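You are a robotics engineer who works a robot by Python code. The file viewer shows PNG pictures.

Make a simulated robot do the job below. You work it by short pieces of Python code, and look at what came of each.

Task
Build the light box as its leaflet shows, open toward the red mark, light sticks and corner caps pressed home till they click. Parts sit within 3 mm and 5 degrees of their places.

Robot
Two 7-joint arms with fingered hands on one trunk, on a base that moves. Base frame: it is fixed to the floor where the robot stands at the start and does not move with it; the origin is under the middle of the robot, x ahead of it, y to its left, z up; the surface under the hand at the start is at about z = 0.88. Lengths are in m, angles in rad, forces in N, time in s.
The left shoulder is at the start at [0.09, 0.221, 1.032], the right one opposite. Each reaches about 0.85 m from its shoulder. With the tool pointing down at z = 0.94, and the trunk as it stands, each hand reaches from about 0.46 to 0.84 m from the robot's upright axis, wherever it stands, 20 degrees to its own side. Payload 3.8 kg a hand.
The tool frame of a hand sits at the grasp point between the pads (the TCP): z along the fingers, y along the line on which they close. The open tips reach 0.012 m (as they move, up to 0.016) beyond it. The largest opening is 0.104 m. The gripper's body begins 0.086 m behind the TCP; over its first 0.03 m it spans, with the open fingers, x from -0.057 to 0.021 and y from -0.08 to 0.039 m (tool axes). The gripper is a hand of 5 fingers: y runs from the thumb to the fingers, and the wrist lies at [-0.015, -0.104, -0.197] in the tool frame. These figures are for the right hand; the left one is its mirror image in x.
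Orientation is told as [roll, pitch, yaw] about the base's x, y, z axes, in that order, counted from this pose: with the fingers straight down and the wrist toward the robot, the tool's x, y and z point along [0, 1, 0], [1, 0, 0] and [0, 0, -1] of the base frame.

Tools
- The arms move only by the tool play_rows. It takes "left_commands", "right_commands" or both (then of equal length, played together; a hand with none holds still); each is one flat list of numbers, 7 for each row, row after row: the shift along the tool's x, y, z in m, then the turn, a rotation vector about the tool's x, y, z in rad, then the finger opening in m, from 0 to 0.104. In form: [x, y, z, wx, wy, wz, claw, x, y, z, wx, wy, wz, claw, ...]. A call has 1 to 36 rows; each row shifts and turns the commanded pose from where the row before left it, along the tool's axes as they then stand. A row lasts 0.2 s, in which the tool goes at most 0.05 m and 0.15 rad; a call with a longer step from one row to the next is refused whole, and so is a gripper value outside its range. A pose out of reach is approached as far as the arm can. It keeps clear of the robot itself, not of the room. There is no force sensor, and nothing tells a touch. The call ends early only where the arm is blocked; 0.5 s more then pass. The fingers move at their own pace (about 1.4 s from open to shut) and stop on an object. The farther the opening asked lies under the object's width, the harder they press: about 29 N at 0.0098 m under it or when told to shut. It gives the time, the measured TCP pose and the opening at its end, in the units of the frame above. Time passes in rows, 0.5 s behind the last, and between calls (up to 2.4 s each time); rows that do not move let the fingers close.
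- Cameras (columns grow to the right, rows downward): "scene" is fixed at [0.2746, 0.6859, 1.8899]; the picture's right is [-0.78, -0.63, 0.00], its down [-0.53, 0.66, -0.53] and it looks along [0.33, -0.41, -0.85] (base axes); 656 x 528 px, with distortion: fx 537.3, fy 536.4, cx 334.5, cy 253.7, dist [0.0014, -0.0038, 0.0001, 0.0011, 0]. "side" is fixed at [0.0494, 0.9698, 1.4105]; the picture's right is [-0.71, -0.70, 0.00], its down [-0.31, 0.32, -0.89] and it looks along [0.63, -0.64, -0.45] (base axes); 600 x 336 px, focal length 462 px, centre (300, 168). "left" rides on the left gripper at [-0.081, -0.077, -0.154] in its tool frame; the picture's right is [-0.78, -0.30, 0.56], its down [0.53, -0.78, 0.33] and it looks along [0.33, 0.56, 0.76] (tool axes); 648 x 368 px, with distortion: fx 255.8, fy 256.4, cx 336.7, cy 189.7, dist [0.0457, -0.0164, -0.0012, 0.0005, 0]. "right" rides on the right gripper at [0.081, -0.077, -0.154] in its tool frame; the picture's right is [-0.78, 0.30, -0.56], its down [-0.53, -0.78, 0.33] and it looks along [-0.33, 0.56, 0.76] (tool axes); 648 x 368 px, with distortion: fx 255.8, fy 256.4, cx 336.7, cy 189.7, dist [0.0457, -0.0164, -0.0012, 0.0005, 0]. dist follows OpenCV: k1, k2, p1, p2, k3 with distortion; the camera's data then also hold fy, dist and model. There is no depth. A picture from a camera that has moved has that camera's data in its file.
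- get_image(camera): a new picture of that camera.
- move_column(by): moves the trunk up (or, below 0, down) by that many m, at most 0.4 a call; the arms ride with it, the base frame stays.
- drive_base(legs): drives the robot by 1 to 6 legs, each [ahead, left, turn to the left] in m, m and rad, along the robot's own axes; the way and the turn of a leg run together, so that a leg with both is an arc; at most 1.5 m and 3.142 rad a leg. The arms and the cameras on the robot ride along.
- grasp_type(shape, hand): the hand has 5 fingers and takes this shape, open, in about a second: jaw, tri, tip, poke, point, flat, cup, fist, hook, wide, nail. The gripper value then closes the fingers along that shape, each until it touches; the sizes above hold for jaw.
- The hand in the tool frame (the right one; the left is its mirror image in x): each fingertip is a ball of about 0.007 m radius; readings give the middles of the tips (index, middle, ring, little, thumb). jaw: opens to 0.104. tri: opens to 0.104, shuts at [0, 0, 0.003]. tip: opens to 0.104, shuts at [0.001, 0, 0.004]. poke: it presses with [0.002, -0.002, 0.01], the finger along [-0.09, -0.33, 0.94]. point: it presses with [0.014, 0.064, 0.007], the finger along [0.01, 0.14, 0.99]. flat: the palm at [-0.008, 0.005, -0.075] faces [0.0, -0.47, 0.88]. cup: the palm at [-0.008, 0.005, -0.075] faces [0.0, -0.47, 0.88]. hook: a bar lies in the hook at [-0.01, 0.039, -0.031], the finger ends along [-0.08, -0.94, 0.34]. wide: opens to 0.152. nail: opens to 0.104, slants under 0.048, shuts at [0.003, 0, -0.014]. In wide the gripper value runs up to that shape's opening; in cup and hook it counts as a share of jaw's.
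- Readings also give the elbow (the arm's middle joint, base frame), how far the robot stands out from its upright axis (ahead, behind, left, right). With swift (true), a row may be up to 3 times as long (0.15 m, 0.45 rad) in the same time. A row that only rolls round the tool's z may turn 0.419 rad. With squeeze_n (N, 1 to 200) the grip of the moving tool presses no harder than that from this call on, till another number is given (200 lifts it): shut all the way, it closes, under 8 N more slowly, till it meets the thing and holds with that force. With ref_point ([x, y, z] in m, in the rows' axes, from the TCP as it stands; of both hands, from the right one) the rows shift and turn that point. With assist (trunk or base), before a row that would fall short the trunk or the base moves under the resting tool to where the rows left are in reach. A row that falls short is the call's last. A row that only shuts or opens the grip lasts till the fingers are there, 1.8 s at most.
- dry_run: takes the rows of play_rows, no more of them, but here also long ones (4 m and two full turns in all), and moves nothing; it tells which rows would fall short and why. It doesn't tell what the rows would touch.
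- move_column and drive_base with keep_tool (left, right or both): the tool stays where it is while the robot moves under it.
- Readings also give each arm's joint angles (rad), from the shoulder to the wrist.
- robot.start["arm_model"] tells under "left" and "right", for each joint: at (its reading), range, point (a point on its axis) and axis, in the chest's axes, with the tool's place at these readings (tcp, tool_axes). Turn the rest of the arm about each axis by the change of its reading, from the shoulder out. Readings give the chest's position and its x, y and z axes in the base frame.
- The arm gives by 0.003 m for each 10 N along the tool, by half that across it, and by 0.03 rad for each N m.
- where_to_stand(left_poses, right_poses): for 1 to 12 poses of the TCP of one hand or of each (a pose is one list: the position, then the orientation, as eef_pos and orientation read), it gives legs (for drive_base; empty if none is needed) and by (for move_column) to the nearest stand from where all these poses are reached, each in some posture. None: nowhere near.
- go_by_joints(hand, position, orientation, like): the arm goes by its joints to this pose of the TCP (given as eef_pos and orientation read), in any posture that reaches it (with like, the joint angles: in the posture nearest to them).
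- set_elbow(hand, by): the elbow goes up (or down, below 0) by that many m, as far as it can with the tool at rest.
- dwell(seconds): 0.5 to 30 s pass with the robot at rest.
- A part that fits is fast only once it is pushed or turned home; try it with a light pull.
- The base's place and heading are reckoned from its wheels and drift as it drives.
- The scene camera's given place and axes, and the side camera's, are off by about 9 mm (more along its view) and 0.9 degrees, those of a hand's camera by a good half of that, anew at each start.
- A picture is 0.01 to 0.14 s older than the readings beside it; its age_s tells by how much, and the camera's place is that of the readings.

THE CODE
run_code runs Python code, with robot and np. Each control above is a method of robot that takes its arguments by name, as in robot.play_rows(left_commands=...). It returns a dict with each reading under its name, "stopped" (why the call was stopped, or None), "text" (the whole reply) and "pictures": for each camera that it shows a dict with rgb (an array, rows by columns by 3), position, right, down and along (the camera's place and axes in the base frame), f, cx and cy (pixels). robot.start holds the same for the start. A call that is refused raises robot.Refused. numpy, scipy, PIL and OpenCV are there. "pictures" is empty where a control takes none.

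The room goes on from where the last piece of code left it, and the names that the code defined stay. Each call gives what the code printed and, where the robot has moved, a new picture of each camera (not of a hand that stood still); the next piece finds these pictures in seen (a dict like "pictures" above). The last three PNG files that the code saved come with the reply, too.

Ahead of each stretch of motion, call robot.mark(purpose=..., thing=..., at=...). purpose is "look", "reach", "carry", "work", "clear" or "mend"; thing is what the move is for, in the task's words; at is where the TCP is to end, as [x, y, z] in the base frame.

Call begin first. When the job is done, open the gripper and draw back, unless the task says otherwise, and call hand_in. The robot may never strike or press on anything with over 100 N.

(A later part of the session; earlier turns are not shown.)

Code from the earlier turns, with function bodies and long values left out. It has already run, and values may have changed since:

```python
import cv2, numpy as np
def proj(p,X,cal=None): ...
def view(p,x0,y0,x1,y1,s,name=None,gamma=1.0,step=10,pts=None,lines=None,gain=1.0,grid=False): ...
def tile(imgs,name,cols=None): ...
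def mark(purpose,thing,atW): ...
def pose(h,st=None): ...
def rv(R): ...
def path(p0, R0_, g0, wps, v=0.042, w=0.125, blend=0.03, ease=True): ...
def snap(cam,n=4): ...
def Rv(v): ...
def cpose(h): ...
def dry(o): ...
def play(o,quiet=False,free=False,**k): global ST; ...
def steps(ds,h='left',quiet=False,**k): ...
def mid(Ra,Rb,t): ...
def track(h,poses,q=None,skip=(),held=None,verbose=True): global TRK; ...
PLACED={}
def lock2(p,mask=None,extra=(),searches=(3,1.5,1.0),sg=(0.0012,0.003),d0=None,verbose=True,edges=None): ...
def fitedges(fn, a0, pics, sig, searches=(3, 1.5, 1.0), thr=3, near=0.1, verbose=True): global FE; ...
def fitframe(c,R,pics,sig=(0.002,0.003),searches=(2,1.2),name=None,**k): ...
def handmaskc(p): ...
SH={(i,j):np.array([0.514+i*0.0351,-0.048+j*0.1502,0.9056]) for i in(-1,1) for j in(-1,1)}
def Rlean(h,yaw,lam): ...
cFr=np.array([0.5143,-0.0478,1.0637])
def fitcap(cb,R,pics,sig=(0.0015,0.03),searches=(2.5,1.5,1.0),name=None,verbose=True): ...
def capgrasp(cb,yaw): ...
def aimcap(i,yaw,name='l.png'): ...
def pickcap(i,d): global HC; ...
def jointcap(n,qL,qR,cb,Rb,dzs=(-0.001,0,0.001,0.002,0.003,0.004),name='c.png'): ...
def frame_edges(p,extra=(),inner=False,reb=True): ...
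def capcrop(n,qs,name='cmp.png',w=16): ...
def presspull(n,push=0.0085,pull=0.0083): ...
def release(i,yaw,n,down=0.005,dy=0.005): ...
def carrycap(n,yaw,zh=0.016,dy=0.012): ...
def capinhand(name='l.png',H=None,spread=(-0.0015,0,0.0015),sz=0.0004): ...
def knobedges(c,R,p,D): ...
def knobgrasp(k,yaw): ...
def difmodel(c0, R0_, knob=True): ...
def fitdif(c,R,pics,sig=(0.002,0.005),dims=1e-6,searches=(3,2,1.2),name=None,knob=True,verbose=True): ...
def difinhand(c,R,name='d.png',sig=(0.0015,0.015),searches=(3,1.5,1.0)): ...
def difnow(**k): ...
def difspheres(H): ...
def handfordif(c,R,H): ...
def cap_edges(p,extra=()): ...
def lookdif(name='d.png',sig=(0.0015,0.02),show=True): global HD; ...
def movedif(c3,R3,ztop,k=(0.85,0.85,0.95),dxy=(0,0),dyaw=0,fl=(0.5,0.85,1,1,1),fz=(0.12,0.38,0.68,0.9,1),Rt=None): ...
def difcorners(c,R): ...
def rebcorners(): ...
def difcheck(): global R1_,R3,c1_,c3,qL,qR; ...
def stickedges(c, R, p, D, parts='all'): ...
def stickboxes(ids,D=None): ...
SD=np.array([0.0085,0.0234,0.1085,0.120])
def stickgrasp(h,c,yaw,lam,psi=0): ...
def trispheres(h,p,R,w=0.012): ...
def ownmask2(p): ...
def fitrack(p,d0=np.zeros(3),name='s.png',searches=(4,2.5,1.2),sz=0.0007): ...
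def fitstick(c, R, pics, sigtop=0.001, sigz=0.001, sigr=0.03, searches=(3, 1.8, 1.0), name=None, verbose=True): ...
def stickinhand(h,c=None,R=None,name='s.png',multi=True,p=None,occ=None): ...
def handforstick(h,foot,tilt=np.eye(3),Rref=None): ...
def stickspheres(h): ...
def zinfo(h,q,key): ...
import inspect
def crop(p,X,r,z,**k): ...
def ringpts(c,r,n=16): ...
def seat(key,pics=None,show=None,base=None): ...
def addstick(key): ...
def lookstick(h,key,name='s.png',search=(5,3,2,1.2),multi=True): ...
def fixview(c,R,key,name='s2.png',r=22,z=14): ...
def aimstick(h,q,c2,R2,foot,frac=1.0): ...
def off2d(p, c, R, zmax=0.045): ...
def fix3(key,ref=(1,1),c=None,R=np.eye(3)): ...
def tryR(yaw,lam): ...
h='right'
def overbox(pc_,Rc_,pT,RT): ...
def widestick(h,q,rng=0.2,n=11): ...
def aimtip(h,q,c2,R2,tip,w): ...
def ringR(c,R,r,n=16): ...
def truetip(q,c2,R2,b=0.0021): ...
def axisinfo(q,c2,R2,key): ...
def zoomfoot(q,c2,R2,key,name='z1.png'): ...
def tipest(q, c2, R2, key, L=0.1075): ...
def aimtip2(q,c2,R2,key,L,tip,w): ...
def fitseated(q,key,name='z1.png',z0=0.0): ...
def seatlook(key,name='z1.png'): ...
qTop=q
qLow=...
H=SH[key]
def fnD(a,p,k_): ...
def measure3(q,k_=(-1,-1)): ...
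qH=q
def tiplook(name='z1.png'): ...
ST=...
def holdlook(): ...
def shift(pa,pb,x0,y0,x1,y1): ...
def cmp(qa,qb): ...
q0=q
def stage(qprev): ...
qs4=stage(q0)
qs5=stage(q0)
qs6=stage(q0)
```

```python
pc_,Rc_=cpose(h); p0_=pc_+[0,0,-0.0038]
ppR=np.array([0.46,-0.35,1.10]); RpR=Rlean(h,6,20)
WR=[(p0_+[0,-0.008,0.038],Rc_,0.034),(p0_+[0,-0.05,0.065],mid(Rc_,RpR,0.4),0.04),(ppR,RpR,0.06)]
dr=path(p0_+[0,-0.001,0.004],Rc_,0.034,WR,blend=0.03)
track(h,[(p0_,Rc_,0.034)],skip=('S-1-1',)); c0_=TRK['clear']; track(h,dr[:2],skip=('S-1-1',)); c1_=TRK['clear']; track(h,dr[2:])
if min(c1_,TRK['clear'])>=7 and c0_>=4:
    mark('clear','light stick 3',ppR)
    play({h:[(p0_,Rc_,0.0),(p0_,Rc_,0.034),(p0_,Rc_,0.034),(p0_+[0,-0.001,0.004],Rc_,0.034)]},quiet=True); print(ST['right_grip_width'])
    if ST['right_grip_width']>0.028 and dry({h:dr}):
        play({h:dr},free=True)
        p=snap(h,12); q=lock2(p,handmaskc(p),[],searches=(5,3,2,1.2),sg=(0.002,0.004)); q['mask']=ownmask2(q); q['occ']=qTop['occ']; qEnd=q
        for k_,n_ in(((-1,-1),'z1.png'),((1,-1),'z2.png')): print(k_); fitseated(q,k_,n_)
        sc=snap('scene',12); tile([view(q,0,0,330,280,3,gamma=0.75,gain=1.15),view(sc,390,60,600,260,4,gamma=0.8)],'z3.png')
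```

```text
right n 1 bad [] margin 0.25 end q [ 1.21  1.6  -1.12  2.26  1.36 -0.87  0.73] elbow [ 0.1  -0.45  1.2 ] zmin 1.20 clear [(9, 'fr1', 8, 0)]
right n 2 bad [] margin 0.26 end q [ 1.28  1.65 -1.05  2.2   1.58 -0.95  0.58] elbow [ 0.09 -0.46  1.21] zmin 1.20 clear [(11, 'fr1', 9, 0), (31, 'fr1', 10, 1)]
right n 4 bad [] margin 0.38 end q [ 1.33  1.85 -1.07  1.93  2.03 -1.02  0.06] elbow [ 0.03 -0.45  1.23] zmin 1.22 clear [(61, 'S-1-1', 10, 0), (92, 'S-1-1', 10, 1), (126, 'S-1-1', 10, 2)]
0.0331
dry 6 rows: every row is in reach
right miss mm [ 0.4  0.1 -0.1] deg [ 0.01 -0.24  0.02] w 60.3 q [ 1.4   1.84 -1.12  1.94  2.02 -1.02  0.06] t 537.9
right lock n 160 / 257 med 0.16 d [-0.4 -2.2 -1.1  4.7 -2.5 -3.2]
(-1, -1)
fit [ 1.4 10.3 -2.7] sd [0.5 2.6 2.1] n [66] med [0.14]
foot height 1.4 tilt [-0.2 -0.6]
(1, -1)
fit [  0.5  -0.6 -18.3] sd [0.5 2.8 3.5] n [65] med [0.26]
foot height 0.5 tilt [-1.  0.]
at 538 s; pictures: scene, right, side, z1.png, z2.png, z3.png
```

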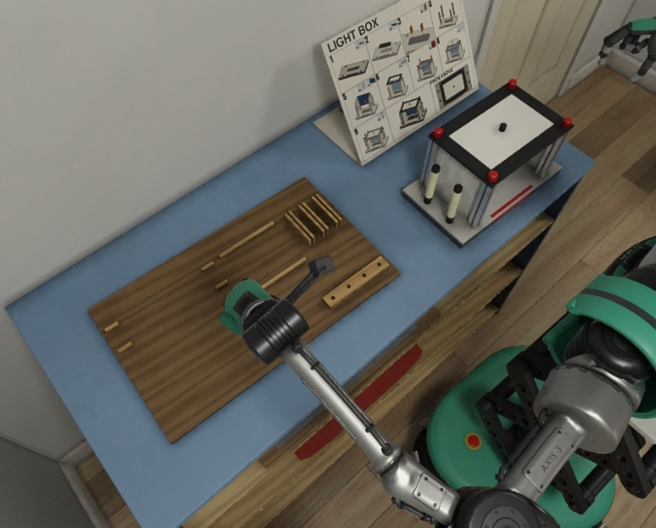

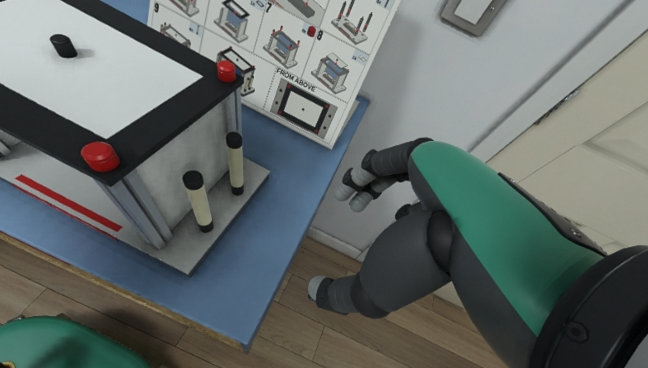

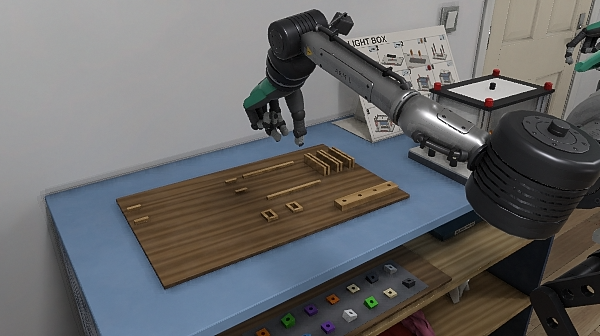

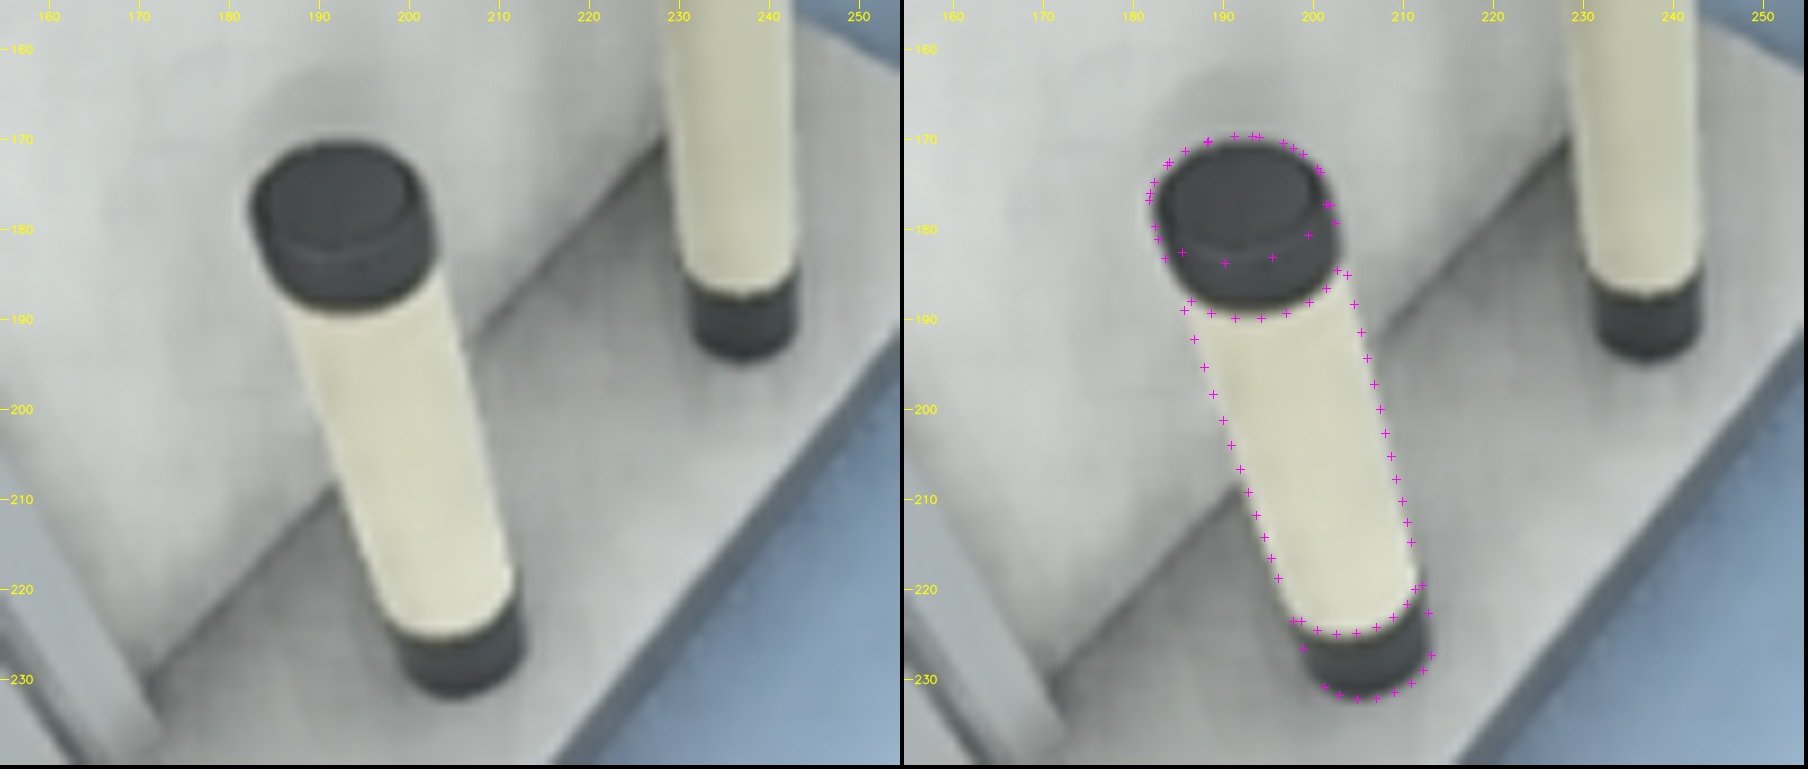

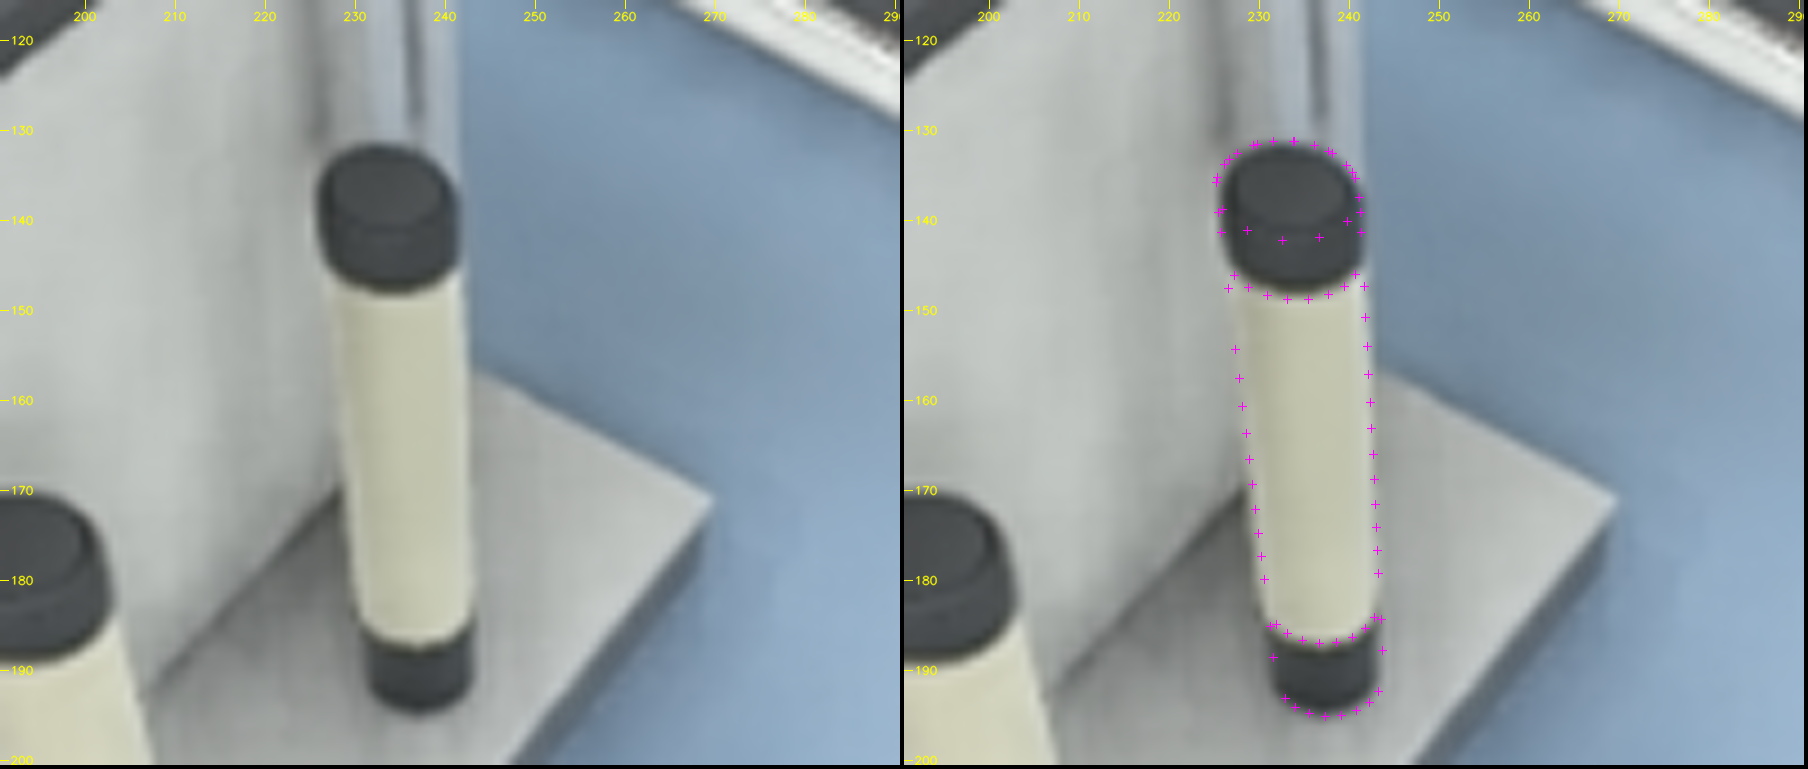

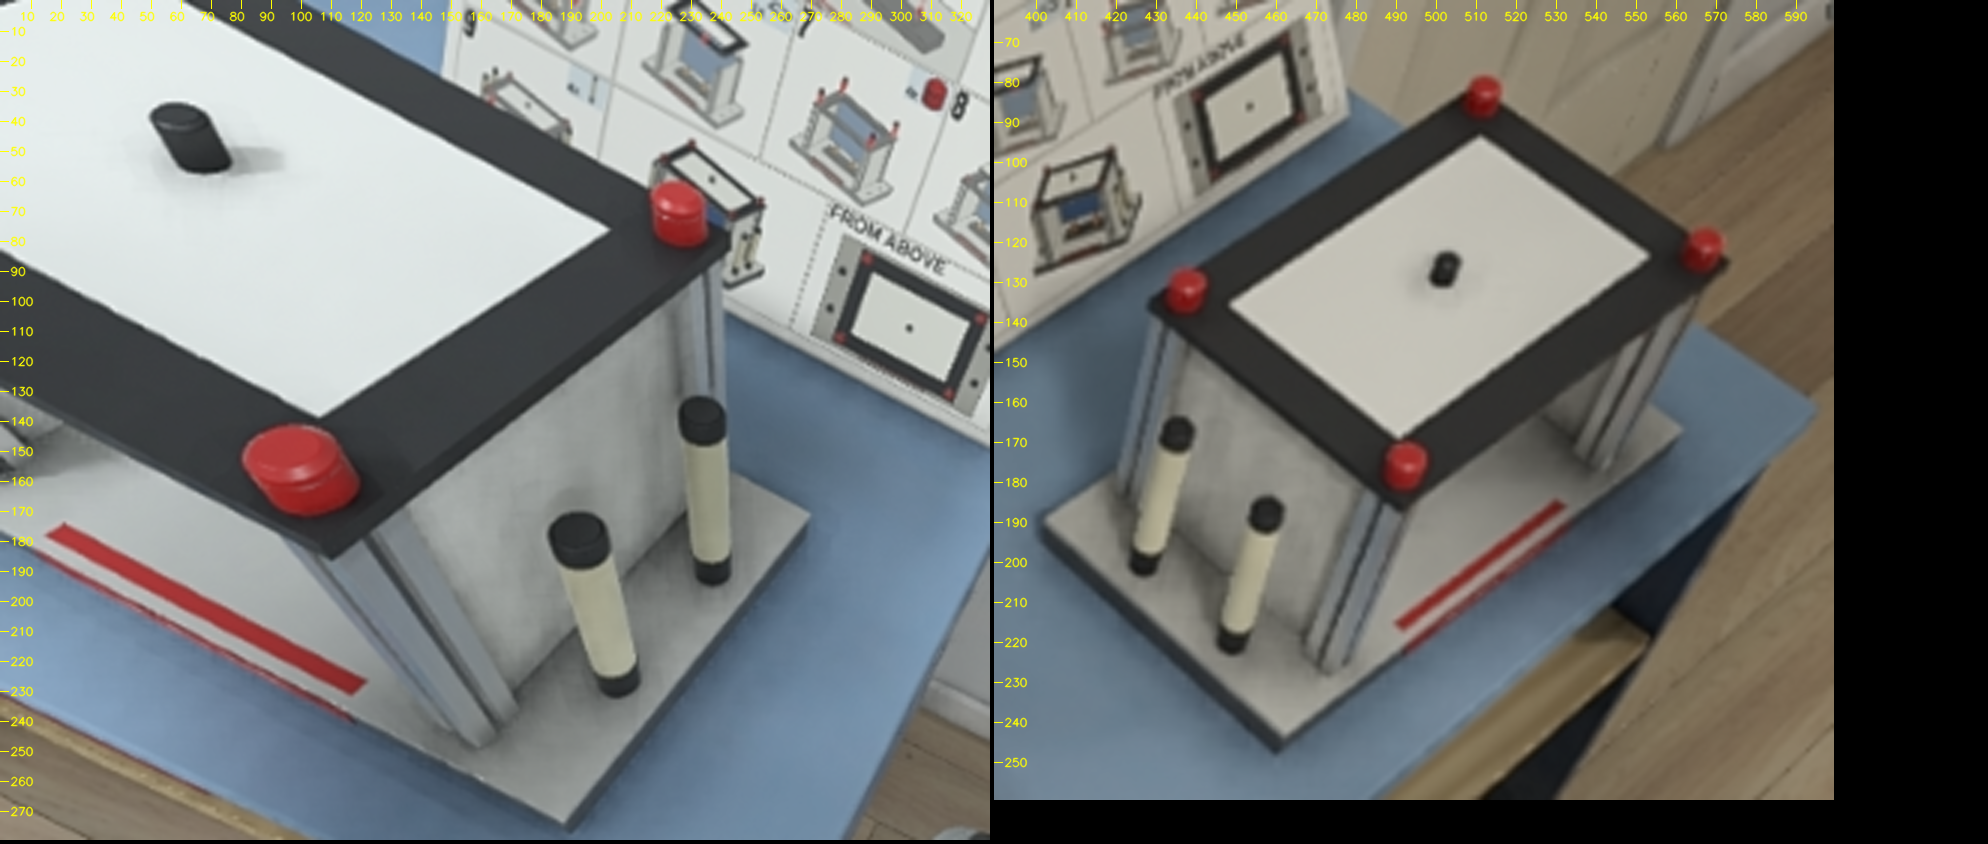

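```python
sd_=snap('side',16); sc=snap('scene',16)
def occmask(p):
    return None
for k_ in((1,1),(-1,1)):
    Hh=SH[k_]
    def fn(a,p):
        R=Rv([a[3],a[4],0]); X,T=stickedges(Hh+a[:3],R,p,SD)[:2]
        if p is sd_:
            hgt=(X-Hh-a[:3])@R[:,2]; m=hgt<0.012; return X[m],T[m]
        return X,T
    a=fitedges(fn,[0,0,0,0,0],[sd_,sc],[0.0006,0.0006,0.003,0.03,0.03],searches=(1.5,1.0,1.0)); print(k_,np.round(a[:3]*1000,2),np.round(np.degrees(Rv([a[3],a[4],0])[:2,2]),2))
    seat(k_,[sd_,sc])
tile([view(p_,uv[0]-24,uv[1]-22,uv[0]+24,uv[1]+16,18,gamma=0.7,pts=ringpts(SH[(1,1)],0.0085)+ringpts(SH[(-1,1)],0.0085)) for p_ in(sd_,sc) for uv in [proj(p_,np.array([(SH[(1,1)]+SH[(-1,1)])/2]))[0]]],'z1.png')
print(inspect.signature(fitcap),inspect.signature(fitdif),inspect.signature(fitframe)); print({k:v for k,v in PLACED.items() if isinstance(k,str) and k.startswith('cap')})
```

```text
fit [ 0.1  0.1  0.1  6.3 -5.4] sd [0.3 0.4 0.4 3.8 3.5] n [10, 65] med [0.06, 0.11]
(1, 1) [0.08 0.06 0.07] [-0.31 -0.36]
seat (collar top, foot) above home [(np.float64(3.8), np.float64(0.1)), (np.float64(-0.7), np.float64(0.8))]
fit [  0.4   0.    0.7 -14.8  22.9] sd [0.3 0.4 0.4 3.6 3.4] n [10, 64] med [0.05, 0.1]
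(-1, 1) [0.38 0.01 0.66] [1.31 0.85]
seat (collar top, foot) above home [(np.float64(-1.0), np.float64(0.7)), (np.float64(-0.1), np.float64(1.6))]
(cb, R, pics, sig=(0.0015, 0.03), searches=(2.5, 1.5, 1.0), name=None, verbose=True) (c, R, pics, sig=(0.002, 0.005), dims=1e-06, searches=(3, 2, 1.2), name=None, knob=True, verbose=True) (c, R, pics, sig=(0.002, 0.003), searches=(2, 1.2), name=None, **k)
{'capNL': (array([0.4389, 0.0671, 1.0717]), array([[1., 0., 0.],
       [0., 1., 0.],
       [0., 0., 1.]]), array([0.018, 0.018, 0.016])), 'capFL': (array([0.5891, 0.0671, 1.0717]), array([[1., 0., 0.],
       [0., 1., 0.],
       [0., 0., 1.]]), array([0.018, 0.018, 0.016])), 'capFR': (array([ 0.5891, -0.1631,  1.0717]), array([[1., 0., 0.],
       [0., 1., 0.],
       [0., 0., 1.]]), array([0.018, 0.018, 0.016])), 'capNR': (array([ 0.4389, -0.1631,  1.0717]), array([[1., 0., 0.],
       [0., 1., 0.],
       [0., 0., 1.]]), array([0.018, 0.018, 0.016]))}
at 538 s; pictures: z1.png
```

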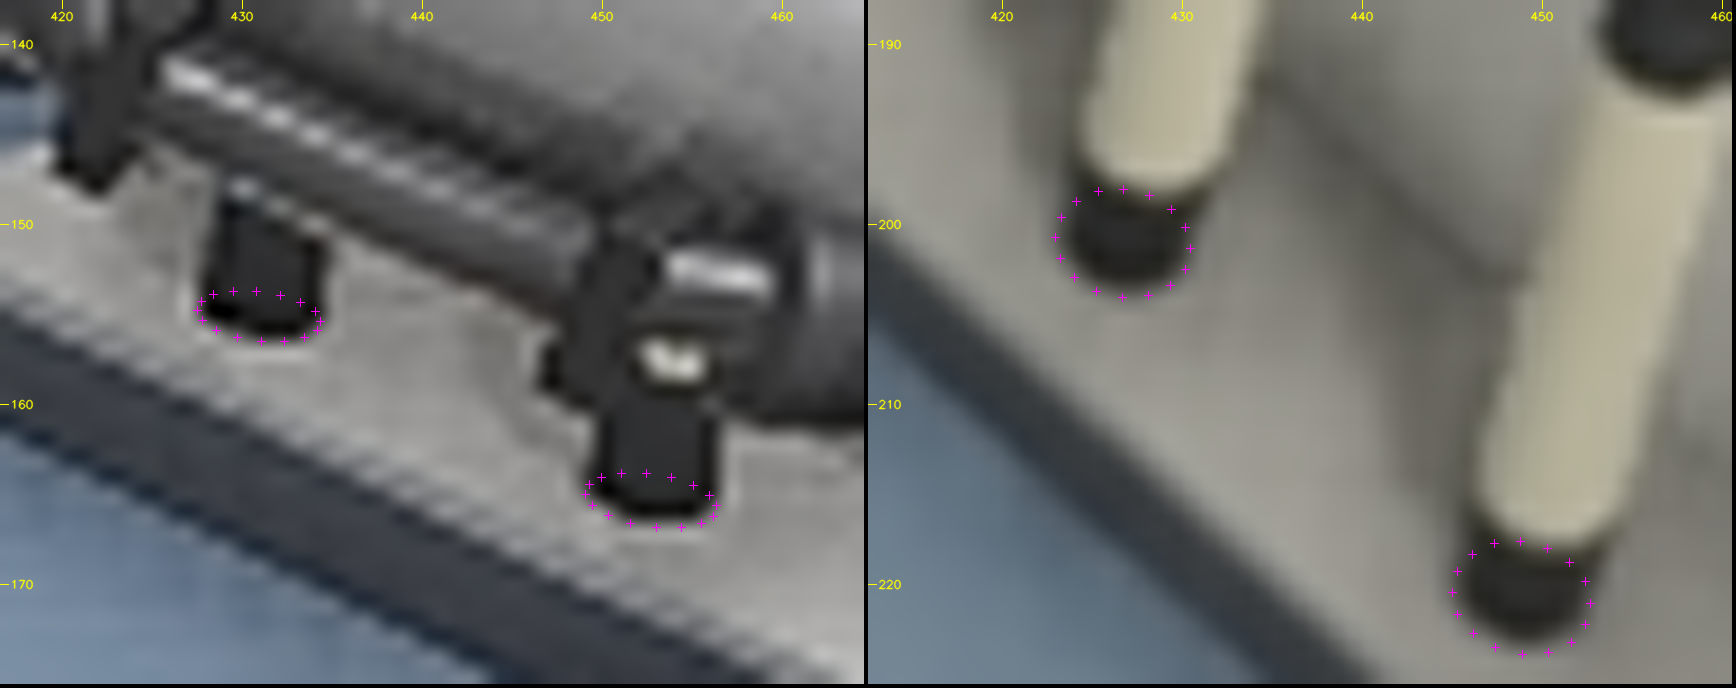

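```python
for nm in('capNL','capFL','capFR','capNR'):
    cb=PLACED[nm][0]-[0,0,0.008]
    try:
        pics=[sc,sd_]+([qEnd,qH] if nm.endswith('R') else [qH] if nm=='capNL' and False else [])
        pics=[{k:v for k,v in p_.items() if k!='occ'} for p_ in pics]
        r=fitcap(cb,np.eye(3),pics,verbose=False); print(nm,np.round((r[0]-cb)*1000,1),np.round(np.degrees(r[1][:2,2]),1))
    except Exception as e: print(nm,'err',e)
for f_,c_ in((fitframe,cFr),):
    try:
        r=f_(c_,np.eye(3),[{k:v for k,v in p_.items() if k!='occ'} for p_ in(sc,qEnd)]); print(np.round((r[0]-c_)*1000,1),np.round(np.degrees(rv(r[1])),2))
    except Exception as e: print('err',e)
uv=proj(sd_,np.array([cFr]))[0]
tile([view(sd_,uv[0]-75,uv[1]-35,uv[0]+75,uv[1]+35,8,gamma=0.8),view(qLow,0,0,220,110,5,gamma=0.8)],'z1.png',cols=1)
print(ST['left_grip_width'],ST['right_grip_width'],pose('left')[0],pose('right')[0])
```

```text
capNL [ 0.6 -0.1  1.3] [ 0.  -0.7]
capFL [0.4 0.4 1. ] [0.6 0.7]
capFR [0.8 0.3 1. ] [-3.3 -1. ]
capNR [ 0.5 -0.1  0.4] [-2.1  0.1]
fit [ 514.3  -47.7 1064.1    2.5    4.6    3.8  176.5  256.8  117.   197.   106.   186.     8.     4.     4.6] sd [0.1 0.1 0.1 1.5 1.3 1.2 0.  0.  0.  0.  0.  0.  0.  0.  0. ] n [175, 91] med [0.2, 0.29]
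[0.  0.1 0.4] [0.14 0.27 0.22]
0.0306 0.0603 [0.4599 0.5796 1.1003] [ 0.4604 -0.3499  1.0999]
at 538 s; pictures: z1.png
```

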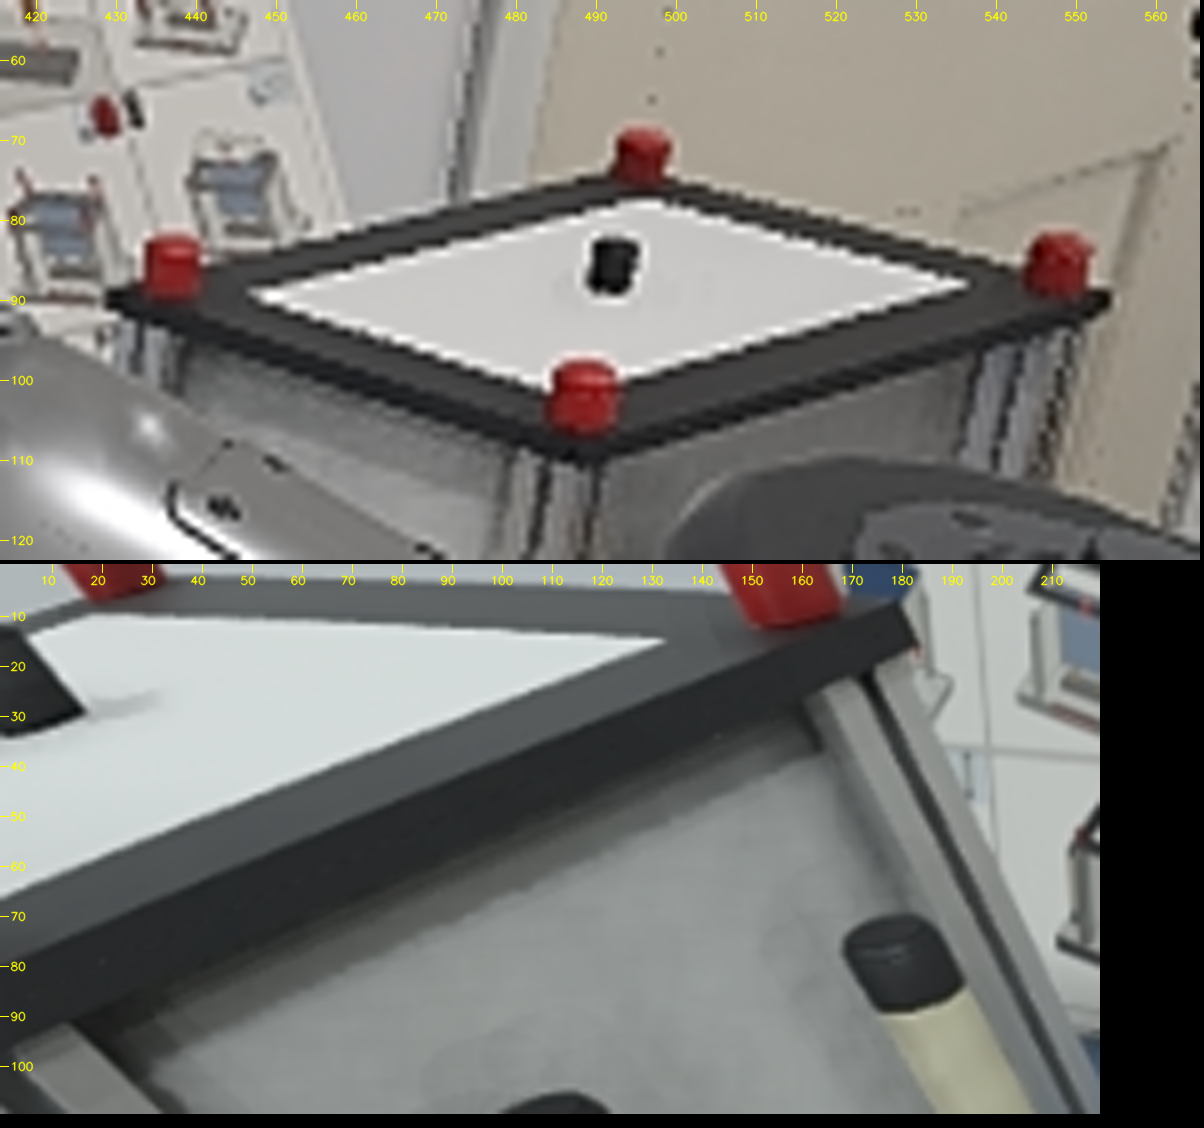

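Request:
hand_in()

```text
Handed in.
```

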